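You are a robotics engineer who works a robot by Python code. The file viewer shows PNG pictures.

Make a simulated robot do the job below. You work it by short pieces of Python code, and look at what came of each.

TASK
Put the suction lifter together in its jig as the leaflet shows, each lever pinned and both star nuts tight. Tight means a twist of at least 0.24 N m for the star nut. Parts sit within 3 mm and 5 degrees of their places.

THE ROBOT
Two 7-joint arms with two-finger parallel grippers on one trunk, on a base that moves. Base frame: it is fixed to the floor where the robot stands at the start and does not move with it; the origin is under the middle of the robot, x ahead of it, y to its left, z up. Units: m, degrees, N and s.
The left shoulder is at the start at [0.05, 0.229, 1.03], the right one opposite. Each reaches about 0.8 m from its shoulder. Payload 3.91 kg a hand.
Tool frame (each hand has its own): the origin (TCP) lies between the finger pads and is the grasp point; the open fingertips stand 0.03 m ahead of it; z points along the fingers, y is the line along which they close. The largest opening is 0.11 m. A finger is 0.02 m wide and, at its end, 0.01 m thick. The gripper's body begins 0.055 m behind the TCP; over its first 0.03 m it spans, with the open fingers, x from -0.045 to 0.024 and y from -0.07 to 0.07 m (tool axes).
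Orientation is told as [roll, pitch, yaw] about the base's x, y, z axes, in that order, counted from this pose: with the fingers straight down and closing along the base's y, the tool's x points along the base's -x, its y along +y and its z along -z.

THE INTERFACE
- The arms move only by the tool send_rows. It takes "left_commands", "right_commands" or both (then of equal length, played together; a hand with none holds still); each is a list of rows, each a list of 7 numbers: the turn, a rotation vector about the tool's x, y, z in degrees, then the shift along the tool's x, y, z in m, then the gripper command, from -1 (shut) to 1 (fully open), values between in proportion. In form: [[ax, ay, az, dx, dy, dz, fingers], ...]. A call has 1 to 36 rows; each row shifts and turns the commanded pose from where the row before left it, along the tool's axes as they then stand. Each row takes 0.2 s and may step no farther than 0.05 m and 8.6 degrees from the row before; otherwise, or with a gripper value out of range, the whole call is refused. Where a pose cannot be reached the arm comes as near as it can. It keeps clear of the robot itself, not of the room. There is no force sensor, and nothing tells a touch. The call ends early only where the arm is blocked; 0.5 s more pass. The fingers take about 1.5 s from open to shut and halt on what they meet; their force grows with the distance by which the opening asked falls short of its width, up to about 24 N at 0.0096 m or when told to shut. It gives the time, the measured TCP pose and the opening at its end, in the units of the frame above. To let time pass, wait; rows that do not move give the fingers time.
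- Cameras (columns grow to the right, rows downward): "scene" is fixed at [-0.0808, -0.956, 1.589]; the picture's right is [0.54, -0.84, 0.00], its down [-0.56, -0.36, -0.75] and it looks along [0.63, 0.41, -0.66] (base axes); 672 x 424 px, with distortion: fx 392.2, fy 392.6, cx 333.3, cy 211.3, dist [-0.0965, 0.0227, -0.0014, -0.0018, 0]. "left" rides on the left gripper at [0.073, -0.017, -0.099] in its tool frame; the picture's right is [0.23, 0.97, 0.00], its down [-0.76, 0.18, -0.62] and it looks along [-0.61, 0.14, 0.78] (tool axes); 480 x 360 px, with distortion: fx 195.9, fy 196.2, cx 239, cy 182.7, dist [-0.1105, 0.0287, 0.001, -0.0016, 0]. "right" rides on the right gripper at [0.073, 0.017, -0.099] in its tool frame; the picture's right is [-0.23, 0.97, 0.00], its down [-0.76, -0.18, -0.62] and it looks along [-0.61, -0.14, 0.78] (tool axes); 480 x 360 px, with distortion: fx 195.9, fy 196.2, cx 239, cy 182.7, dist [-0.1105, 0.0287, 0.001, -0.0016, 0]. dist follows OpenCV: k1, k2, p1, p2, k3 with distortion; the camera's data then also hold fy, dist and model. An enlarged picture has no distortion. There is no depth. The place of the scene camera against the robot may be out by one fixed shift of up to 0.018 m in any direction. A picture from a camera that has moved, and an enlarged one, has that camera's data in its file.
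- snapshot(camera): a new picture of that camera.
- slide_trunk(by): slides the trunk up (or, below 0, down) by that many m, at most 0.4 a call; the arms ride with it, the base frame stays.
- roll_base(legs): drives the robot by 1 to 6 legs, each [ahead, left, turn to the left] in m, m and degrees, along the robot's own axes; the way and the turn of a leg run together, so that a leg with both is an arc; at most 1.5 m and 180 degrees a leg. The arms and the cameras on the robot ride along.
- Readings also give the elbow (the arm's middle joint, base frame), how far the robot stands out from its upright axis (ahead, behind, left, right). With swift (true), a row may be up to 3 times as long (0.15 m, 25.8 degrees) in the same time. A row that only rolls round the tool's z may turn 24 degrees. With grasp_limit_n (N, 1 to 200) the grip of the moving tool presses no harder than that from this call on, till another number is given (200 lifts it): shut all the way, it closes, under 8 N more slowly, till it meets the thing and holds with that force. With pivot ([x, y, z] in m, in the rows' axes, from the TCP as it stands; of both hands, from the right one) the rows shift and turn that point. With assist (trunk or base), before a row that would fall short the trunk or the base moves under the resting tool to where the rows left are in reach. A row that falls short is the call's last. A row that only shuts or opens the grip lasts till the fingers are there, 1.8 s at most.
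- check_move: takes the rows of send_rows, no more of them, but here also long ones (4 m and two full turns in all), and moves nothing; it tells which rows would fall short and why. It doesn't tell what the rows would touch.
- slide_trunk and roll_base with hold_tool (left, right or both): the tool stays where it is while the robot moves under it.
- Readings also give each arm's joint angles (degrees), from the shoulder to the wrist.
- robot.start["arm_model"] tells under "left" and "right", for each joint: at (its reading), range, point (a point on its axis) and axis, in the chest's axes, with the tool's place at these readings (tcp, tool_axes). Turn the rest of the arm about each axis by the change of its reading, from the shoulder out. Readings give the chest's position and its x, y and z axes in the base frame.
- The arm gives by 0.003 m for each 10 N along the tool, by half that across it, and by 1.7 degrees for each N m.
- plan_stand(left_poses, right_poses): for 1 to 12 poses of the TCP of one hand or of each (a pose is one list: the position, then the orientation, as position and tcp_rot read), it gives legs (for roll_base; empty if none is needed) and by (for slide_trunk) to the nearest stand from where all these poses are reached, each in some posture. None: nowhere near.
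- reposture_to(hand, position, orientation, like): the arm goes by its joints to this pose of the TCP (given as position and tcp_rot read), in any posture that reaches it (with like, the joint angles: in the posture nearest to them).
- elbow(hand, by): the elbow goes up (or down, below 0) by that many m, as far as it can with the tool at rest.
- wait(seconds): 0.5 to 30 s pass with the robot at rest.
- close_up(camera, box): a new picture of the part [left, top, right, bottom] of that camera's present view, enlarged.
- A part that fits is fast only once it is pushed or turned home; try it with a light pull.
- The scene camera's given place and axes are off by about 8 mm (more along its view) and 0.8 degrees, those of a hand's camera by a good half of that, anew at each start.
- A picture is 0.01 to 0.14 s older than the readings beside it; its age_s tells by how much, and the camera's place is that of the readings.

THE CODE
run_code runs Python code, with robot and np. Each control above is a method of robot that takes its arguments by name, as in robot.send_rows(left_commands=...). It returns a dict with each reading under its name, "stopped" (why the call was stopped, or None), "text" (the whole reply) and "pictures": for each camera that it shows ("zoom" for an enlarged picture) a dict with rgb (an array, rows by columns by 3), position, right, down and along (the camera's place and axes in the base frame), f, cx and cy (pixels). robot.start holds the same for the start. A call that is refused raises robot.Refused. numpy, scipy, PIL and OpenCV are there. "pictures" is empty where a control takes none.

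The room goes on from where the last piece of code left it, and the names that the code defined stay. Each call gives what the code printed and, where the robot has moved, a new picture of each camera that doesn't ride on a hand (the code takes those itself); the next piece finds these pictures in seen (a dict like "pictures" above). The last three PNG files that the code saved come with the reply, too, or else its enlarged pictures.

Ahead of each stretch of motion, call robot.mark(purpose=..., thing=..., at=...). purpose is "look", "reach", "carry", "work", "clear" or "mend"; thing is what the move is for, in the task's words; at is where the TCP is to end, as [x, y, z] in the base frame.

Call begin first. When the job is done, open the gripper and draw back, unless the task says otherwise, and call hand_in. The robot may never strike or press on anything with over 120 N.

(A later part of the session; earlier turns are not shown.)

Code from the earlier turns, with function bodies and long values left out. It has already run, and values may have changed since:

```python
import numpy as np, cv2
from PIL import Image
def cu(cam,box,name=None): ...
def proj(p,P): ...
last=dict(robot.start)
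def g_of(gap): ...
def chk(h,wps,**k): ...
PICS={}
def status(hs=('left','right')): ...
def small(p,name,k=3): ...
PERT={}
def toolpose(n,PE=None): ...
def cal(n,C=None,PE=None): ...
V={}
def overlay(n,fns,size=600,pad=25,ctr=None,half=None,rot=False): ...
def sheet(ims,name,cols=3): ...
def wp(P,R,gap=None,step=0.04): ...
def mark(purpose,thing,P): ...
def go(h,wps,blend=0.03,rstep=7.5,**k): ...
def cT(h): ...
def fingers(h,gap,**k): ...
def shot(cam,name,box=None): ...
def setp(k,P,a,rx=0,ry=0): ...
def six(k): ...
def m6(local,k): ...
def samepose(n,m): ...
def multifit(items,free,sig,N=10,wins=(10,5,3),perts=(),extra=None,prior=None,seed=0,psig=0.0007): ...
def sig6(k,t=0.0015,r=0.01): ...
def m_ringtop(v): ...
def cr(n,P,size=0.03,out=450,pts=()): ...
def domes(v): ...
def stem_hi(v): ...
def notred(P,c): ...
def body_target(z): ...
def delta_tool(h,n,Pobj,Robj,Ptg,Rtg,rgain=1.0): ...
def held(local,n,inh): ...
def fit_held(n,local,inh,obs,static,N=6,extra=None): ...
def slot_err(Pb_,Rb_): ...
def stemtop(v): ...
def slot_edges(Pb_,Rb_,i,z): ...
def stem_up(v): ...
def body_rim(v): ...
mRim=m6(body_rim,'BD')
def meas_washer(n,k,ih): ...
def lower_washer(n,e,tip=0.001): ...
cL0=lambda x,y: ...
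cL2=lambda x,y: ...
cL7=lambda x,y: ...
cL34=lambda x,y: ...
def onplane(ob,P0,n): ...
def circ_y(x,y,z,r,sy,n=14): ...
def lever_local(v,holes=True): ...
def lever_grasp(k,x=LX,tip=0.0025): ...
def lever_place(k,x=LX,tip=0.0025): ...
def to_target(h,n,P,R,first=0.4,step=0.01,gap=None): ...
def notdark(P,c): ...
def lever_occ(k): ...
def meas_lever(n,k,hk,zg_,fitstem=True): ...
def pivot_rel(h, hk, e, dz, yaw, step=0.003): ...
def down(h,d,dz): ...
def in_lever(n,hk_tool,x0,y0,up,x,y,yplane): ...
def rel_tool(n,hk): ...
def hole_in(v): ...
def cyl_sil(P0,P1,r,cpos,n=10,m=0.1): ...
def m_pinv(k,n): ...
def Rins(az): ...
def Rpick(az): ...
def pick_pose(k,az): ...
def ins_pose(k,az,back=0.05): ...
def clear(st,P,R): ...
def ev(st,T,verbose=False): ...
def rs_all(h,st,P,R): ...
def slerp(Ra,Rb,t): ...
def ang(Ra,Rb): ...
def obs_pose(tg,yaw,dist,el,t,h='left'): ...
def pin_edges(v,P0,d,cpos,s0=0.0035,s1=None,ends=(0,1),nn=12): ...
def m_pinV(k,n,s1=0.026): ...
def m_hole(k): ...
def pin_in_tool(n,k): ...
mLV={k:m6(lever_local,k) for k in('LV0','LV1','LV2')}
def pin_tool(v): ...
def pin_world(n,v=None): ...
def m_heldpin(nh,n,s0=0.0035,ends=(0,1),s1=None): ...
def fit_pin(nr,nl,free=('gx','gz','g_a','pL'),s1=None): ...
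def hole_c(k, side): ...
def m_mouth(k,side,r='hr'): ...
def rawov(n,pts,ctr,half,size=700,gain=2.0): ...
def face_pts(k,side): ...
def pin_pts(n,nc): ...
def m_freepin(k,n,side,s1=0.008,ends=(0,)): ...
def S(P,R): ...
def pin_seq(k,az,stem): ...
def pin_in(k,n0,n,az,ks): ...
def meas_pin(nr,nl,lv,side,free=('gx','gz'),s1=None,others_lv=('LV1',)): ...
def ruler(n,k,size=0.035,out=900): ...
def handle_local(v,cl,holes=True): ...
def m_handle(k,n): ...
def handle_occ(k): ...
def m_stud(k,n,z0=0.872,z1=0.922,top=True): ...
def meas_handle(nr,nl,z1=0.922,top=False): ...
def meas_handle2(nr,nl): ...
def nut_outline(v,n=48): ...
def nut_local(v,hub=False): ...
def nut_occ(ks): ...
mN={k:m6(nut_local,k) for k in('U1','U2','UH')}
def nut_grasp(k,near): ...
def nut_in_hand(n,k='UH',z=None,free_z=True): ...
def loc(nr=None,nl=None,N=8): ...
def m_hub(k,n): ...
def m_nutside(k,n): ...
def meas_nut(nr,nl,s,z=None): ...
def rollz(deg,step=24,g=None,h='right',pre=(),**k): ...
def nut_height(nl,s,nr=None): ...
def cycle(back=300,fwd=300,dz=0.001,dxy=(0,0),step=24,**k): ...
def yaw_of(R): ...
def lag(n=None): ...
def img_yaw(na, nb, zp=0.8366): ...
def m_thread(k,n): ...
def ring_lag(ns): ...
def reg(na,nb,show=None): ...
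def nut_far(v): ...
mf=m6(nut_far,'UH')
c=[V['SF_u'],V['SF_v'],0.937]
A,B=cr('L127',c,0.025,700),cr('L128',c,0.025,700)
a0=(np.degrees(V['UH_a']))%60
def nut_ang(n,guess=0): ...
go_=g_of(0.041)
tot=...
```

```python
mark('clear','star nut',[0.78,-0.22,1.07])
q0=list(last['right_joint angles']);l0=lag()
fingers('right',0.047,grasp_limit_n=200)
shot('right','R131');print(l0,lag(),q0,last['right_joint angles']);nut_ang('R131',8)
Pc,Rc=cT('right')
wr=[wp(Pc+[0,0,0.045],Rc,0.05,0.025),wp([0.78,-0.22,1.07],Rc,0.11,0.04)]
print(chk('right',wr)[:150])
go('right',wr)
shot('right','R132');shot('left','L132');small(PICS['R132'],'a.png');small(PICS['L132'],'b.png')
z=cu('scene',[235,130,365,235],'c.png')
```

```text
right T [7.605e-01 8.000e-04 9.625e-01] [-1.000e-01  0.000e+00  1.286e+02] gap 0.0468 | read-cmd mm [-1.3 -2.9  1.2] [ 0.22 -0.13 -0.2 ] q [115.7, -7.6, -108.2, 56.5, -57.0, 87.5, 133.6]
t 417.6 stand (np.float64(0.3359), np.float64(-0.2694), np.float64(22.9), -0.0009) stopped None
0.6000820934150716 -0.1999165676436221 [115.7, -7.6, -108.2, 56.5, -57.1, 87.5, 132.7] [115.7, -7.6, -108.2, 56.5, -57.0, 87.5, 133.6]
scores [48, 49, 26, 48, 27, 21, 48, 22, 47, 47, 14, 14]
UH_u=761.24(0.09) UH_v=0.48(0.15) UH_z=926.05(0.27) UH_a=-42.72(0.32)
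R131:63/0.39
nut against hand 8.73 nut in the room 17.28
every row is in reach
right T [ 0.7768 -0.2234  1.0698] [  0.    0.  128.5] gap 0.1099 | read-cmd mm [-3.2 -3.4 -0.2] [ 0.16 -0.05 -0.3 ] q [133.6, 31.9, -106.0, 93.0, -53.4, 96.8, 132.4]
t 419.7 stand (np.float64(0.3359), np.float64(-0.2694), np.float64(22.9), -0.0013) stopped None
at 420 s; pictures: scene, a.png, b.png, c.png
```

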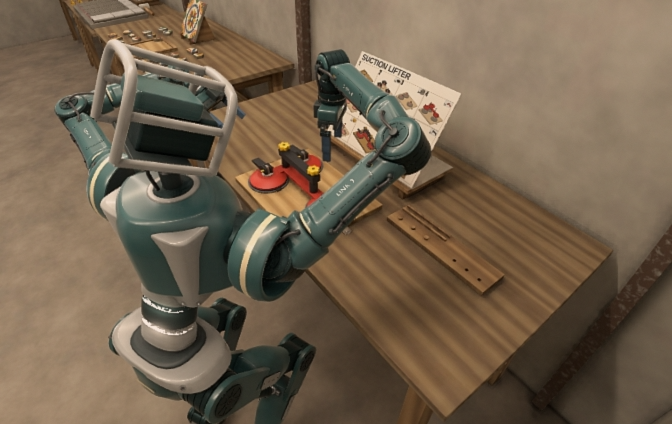

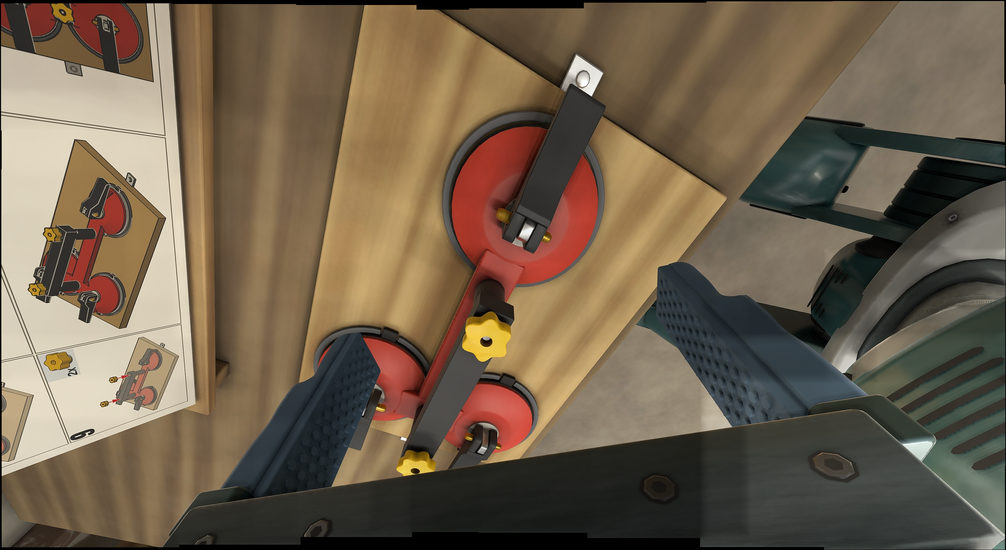

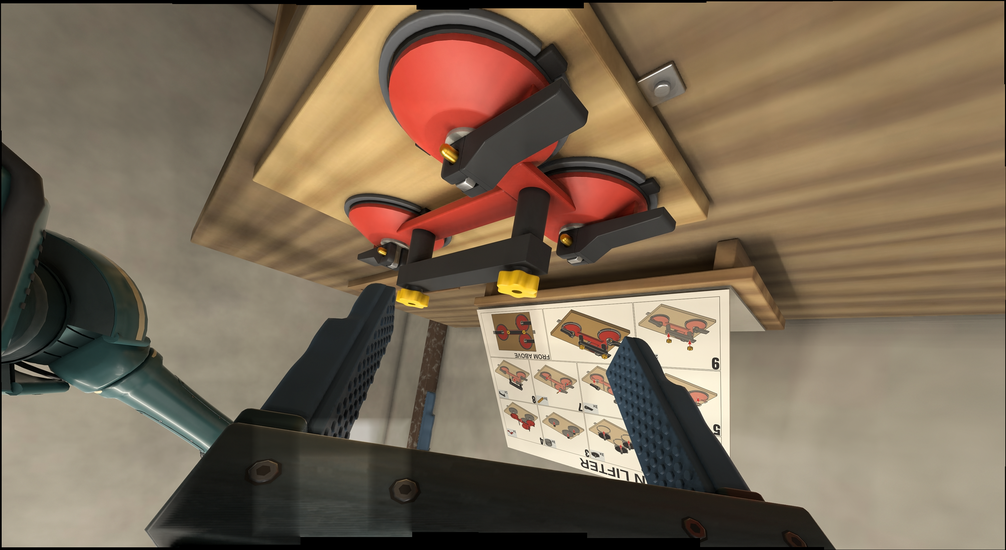

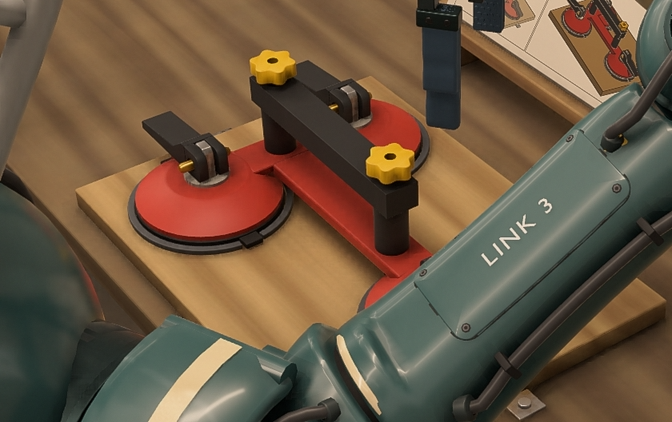

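```python
ns=['R132','L132']
ex0=handle_occ('HD')
for n in ns+['R131']: multifit([(m_ringtop,[n])],[],{},N=10,perts=[n],psig=0.001,extra=ex0)
B0={k:V[k] for k in six('BD')};print('body was',B0)
multifit([(mRim,ns+['R131'])],['BD_u','BD_v','BD_a','BD_z'],sig6('BD',0.0005,0.004),N=6,wins=(8,4,3),extra=ex0)
multifit([(m_handle('HD',n),[n]) for n in ns],six('HD'),sig6('HD',0.0004,0.003),N=6,wins=(10,5,3),extra=ex0)
for k,pp in(('LV0',['R132','L132']),('LV1',['L132','R131','R132']),('LV2',['L132','R131'])):
    multifit([(mLV[k],pp)],six(k),sig6(k,0.0005,0.01),N=8,wins=(10,5,3),extra=ex0)
for k,s,a in(('U2','SN',-17.4),('U1','SF',17.3)):
    setp(k,[V[s+'_u'],V[s+'_v'],0.9263],np.radians(a))
    multifit([(mN[k],ns)],[k+'_u',k+'_v',k+'_z',k+'_a'],{k+'_u':0.0006,k+'_v':0.0006,k+'_a':0.05},N=8,wins=(10,5,3),extra=nut_occ([k]))
print({s:(round(V[s+'_u']*1000,1),round(V[s+'_v']*1000,1)) for s in('P0','P1','P2')})
sheet([ruler('R132','P0',0.04,600),ruler('R131','P1',0.04,600),ruler('R131','P2',0.04,600),ruler('L132','P0',0.04,600),ruler('L132','P1',0.04,600),ruler('L132','P2',0.04,600)],'a.png')
c=cal('R132');im=c['rgb'][380:1020,40:540];Image.fromarray(np.ascontiguousarray(np.rot90(im,-1))).resize((1280,1000),Image.LANCZOS).save('b.png')
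```

```text
scores [93, 93, 93, 93, 94, 88, 93, 94, 93, 93]
{'R132': [0.4, -0.8, 0.2]}
R132:148/0.57
scores [93, 61, 63, 94, 94, 94, 92, 94, 64, 94]
{'L132': [-0.6, 0.4, -0.9]}
L132:138/0.46
scores [52, 52, 52, 52, 38, 32, 37, 52, 57, 52]
{'R131': [1.0, 0.7, 0.8]}
R131:84/0.52
body was {'BD_u': 0.7605, 'BD_v': -0.1116, 'BD_z': 0.8445, 'BD_a': np.float64(1.5596262195821329), 'BD_rx': 0, 'BD_ry': 0}
scores [98, 98, 98, 98, 98, 98]
BD_u=760.64(0.07) BD_v=-111.55(0.06) BD_a=89.15(0.03) BD_z=844.33(0.08)
R132:52/0.37 L132:55/0.52 R131:41/1.14
scores [155, 155, 154, 155, 155, 154]
HD_u=761.53(0.14) HD_v=-78.96(0.19) HD_z=864.18(0.08) HD_a=88.69(0.06) HD_rx=-0.04(0.06) HD_ry=-0.42(0.15)
R132:84/0.52 L132:136/0.44
scores [83, 84, 83, 83, 83, 83, 83, 83]
LV0_u=760.05(0.16) LV0_v=-223.15(0.10) LV0_z=867.88(0.19) LV0_a=89.43(0.16) LV0_rx=-0.26(0.22) LV0_ry=-0.52(0.48)
R132:62/0.51 L132:63/0.54
scores [74, 75, 74, 74, 74, 74, 74, 74]
LV1_u=695.92(0.17) LV1_v=1.48(0.11) LV1_z=868.18(0.12) LV1_a=-91.00(0.16) LV1_rx=0.10(0.14) LV1_ry=-0.22(0.44)
L132:67/0.32 R131:24/0.56 R132:16/0.94
scores [82, 81, 81, 79, 83, 81, 81, 80]
LV2_u=829.29(0.13) LV2_v=-0.10(0.09) LV2_z=868.04(0.12) LV2_a=-90.70(0.15) LV2_rx=0.15(0.14) LV2_ry=0.26(0.37)
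L132:67/0.37 R131:62/0.87
scores [103, 102, 103, 102, 103, 98, 103, 103]
U2_u=760.06(0.08) U2_v=-158.51(0.08) U2_z=926.52(0.08) U2_a=-17.62(0.50)
R132:62/0.14 L132:59/0.35
scores [55, 54, 55, 53, 55, 49, 54, 55]
U1_u=762.29(1.10) U1_v=0.80(1.12) U1_z=926.31(0.49) U1_a=17.54(0.86)
L132:59/0.19
{'P0': (760.0, -223.3), 'P1': (695.1, 2.2), 'P2': (829.3, 0.8)}
at 420 s; pictures: a.png, b.png
```

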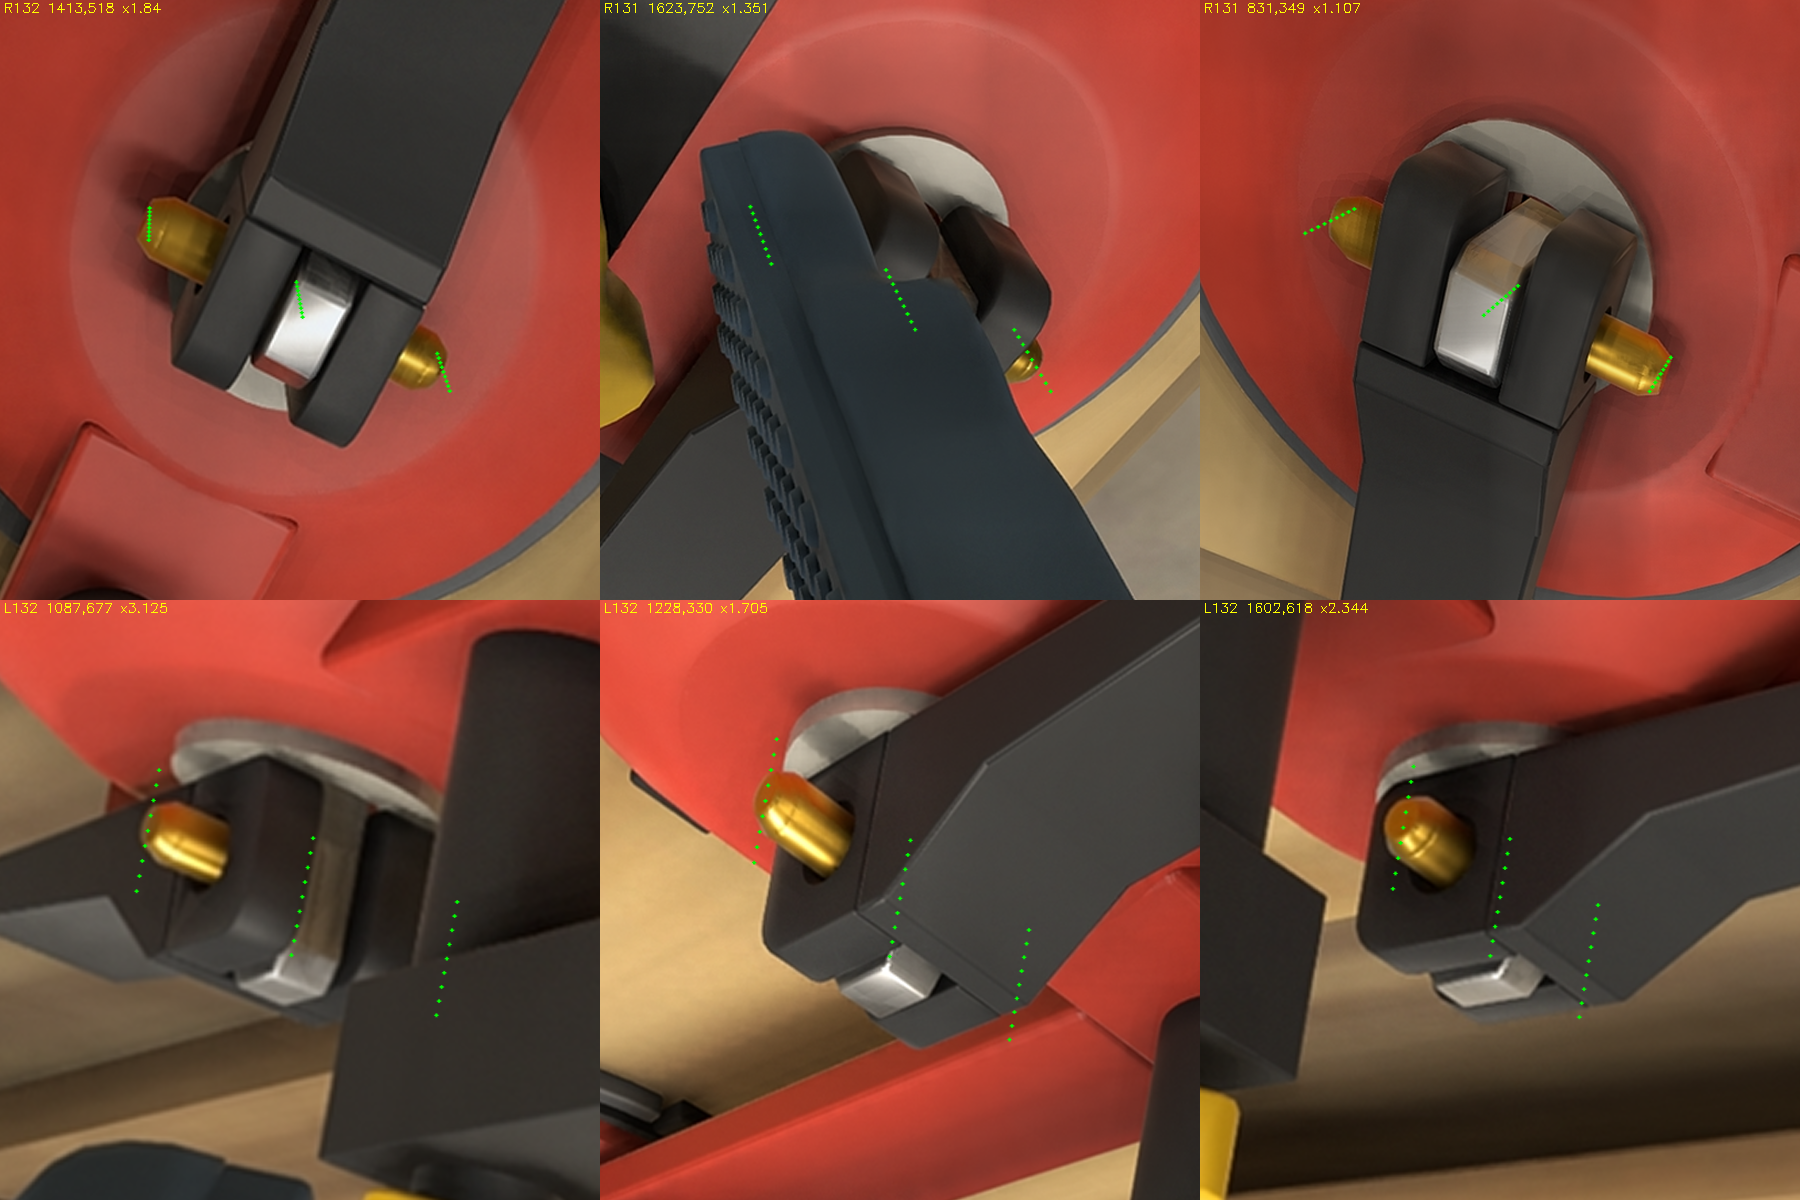

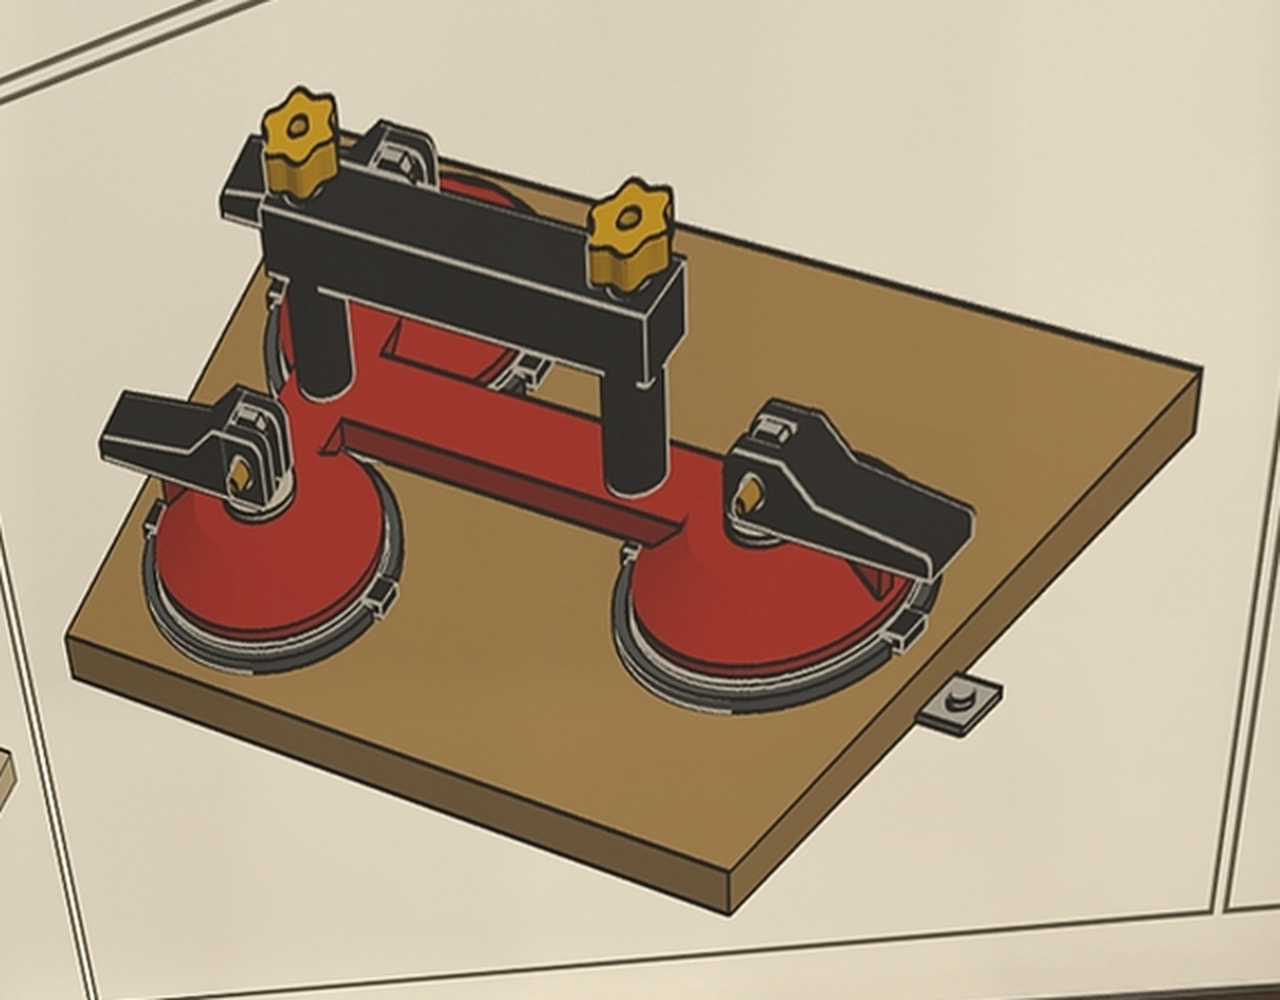

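```python
def rect_leaf(n,v0,v1,s0,s1,k=9000):
    c=cal(n);up=np.array([0.148,0,0.26]);up/=np.linalg.norm(up)
    vs=np.arange(v0,v1,-1/k);ss=np.arange(s1,s0,-1/k);Vv,Ss=np.meshgrid(vs,ss)
    X=np.array([0.995,0,0.873])+Ss[...,None]*up+Vv[...,None]*np.array([0,1,0.]);uv=proj(c,X.reshape(-1,3)).reshape(*Vv.shape,2).astype(np.float32)
    return cv2.remap(c['rgb'],uv[...,0],uv[...,1],cv2.INTER_CUBIC)
sheet([rect_leaf('R102',-0.21,-0.325,0.005,0.085,8000),rect_leaf('R94',-0.21,-0.325,0.005,0.085,8000)],'a.png')
status()
```

```text
left T [0.6482 0.1234 1.0252] [  0.2 -49.9 -54.5] gap 0.0903 | read-cmd mm [-1.  -0.8  2.4] [ 0.16 -0.05  0.65] q [134.8, 70.6, -121.8, 104.7, -35.9, 63.6, 126.8]
right T [ 0.7768 -0.2234  1.0698] [  0.    0.  128.5] gap 0.1099 | read-cmd mm [-3.2 -3.4 -0.2] [ 0.16 -0.05 -0.3 ] q [133.6, 31.9, -106.0, 93.0, -53.4, 96.8, 132.4]
t 419.7 stand (np.float64(0.3359), np.float64(-0.2694), np.float64(22.9), -0.0013) stopped None
at 420 s; pictures: a.png
```

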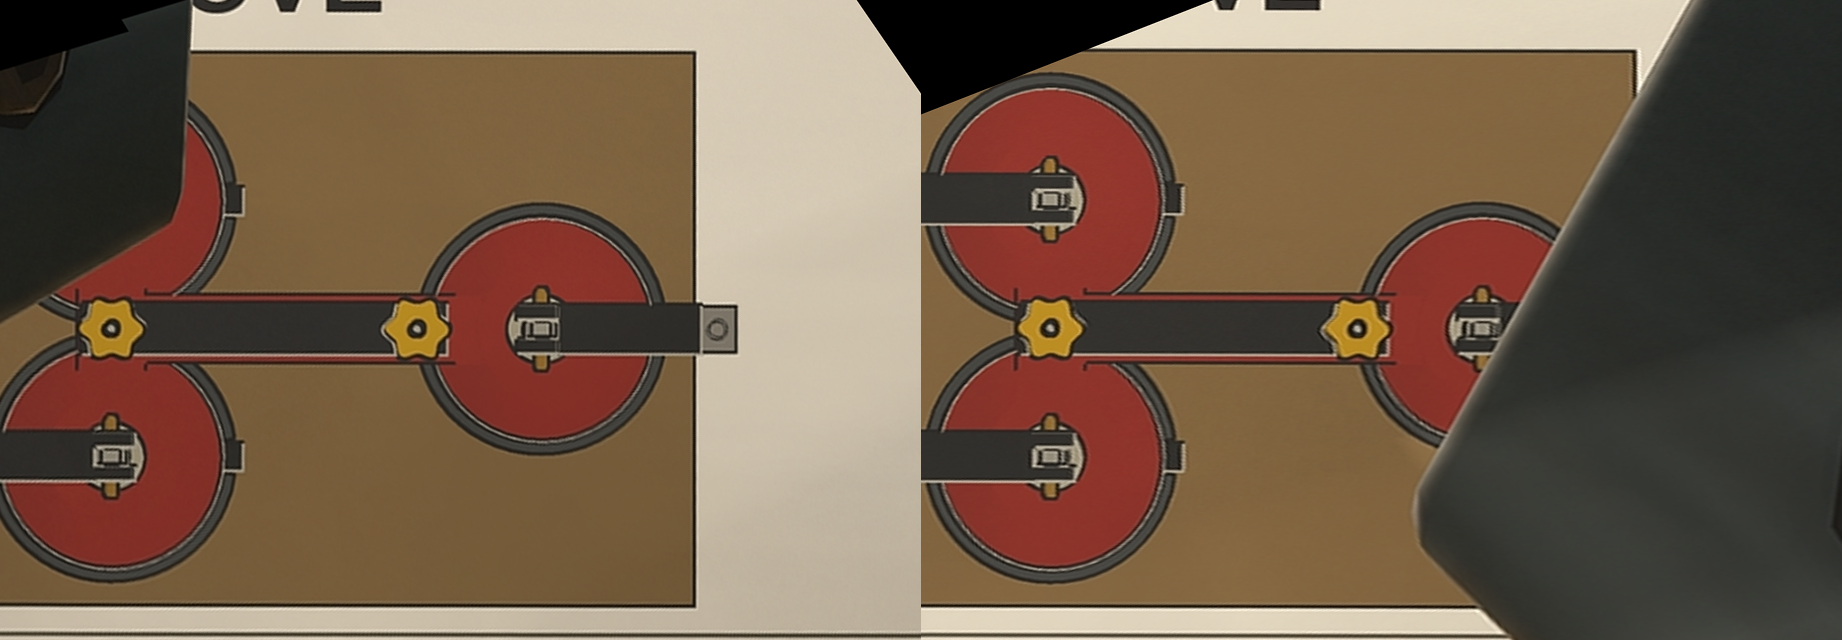

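Request:
hand_in()

```text
Handed in.
```

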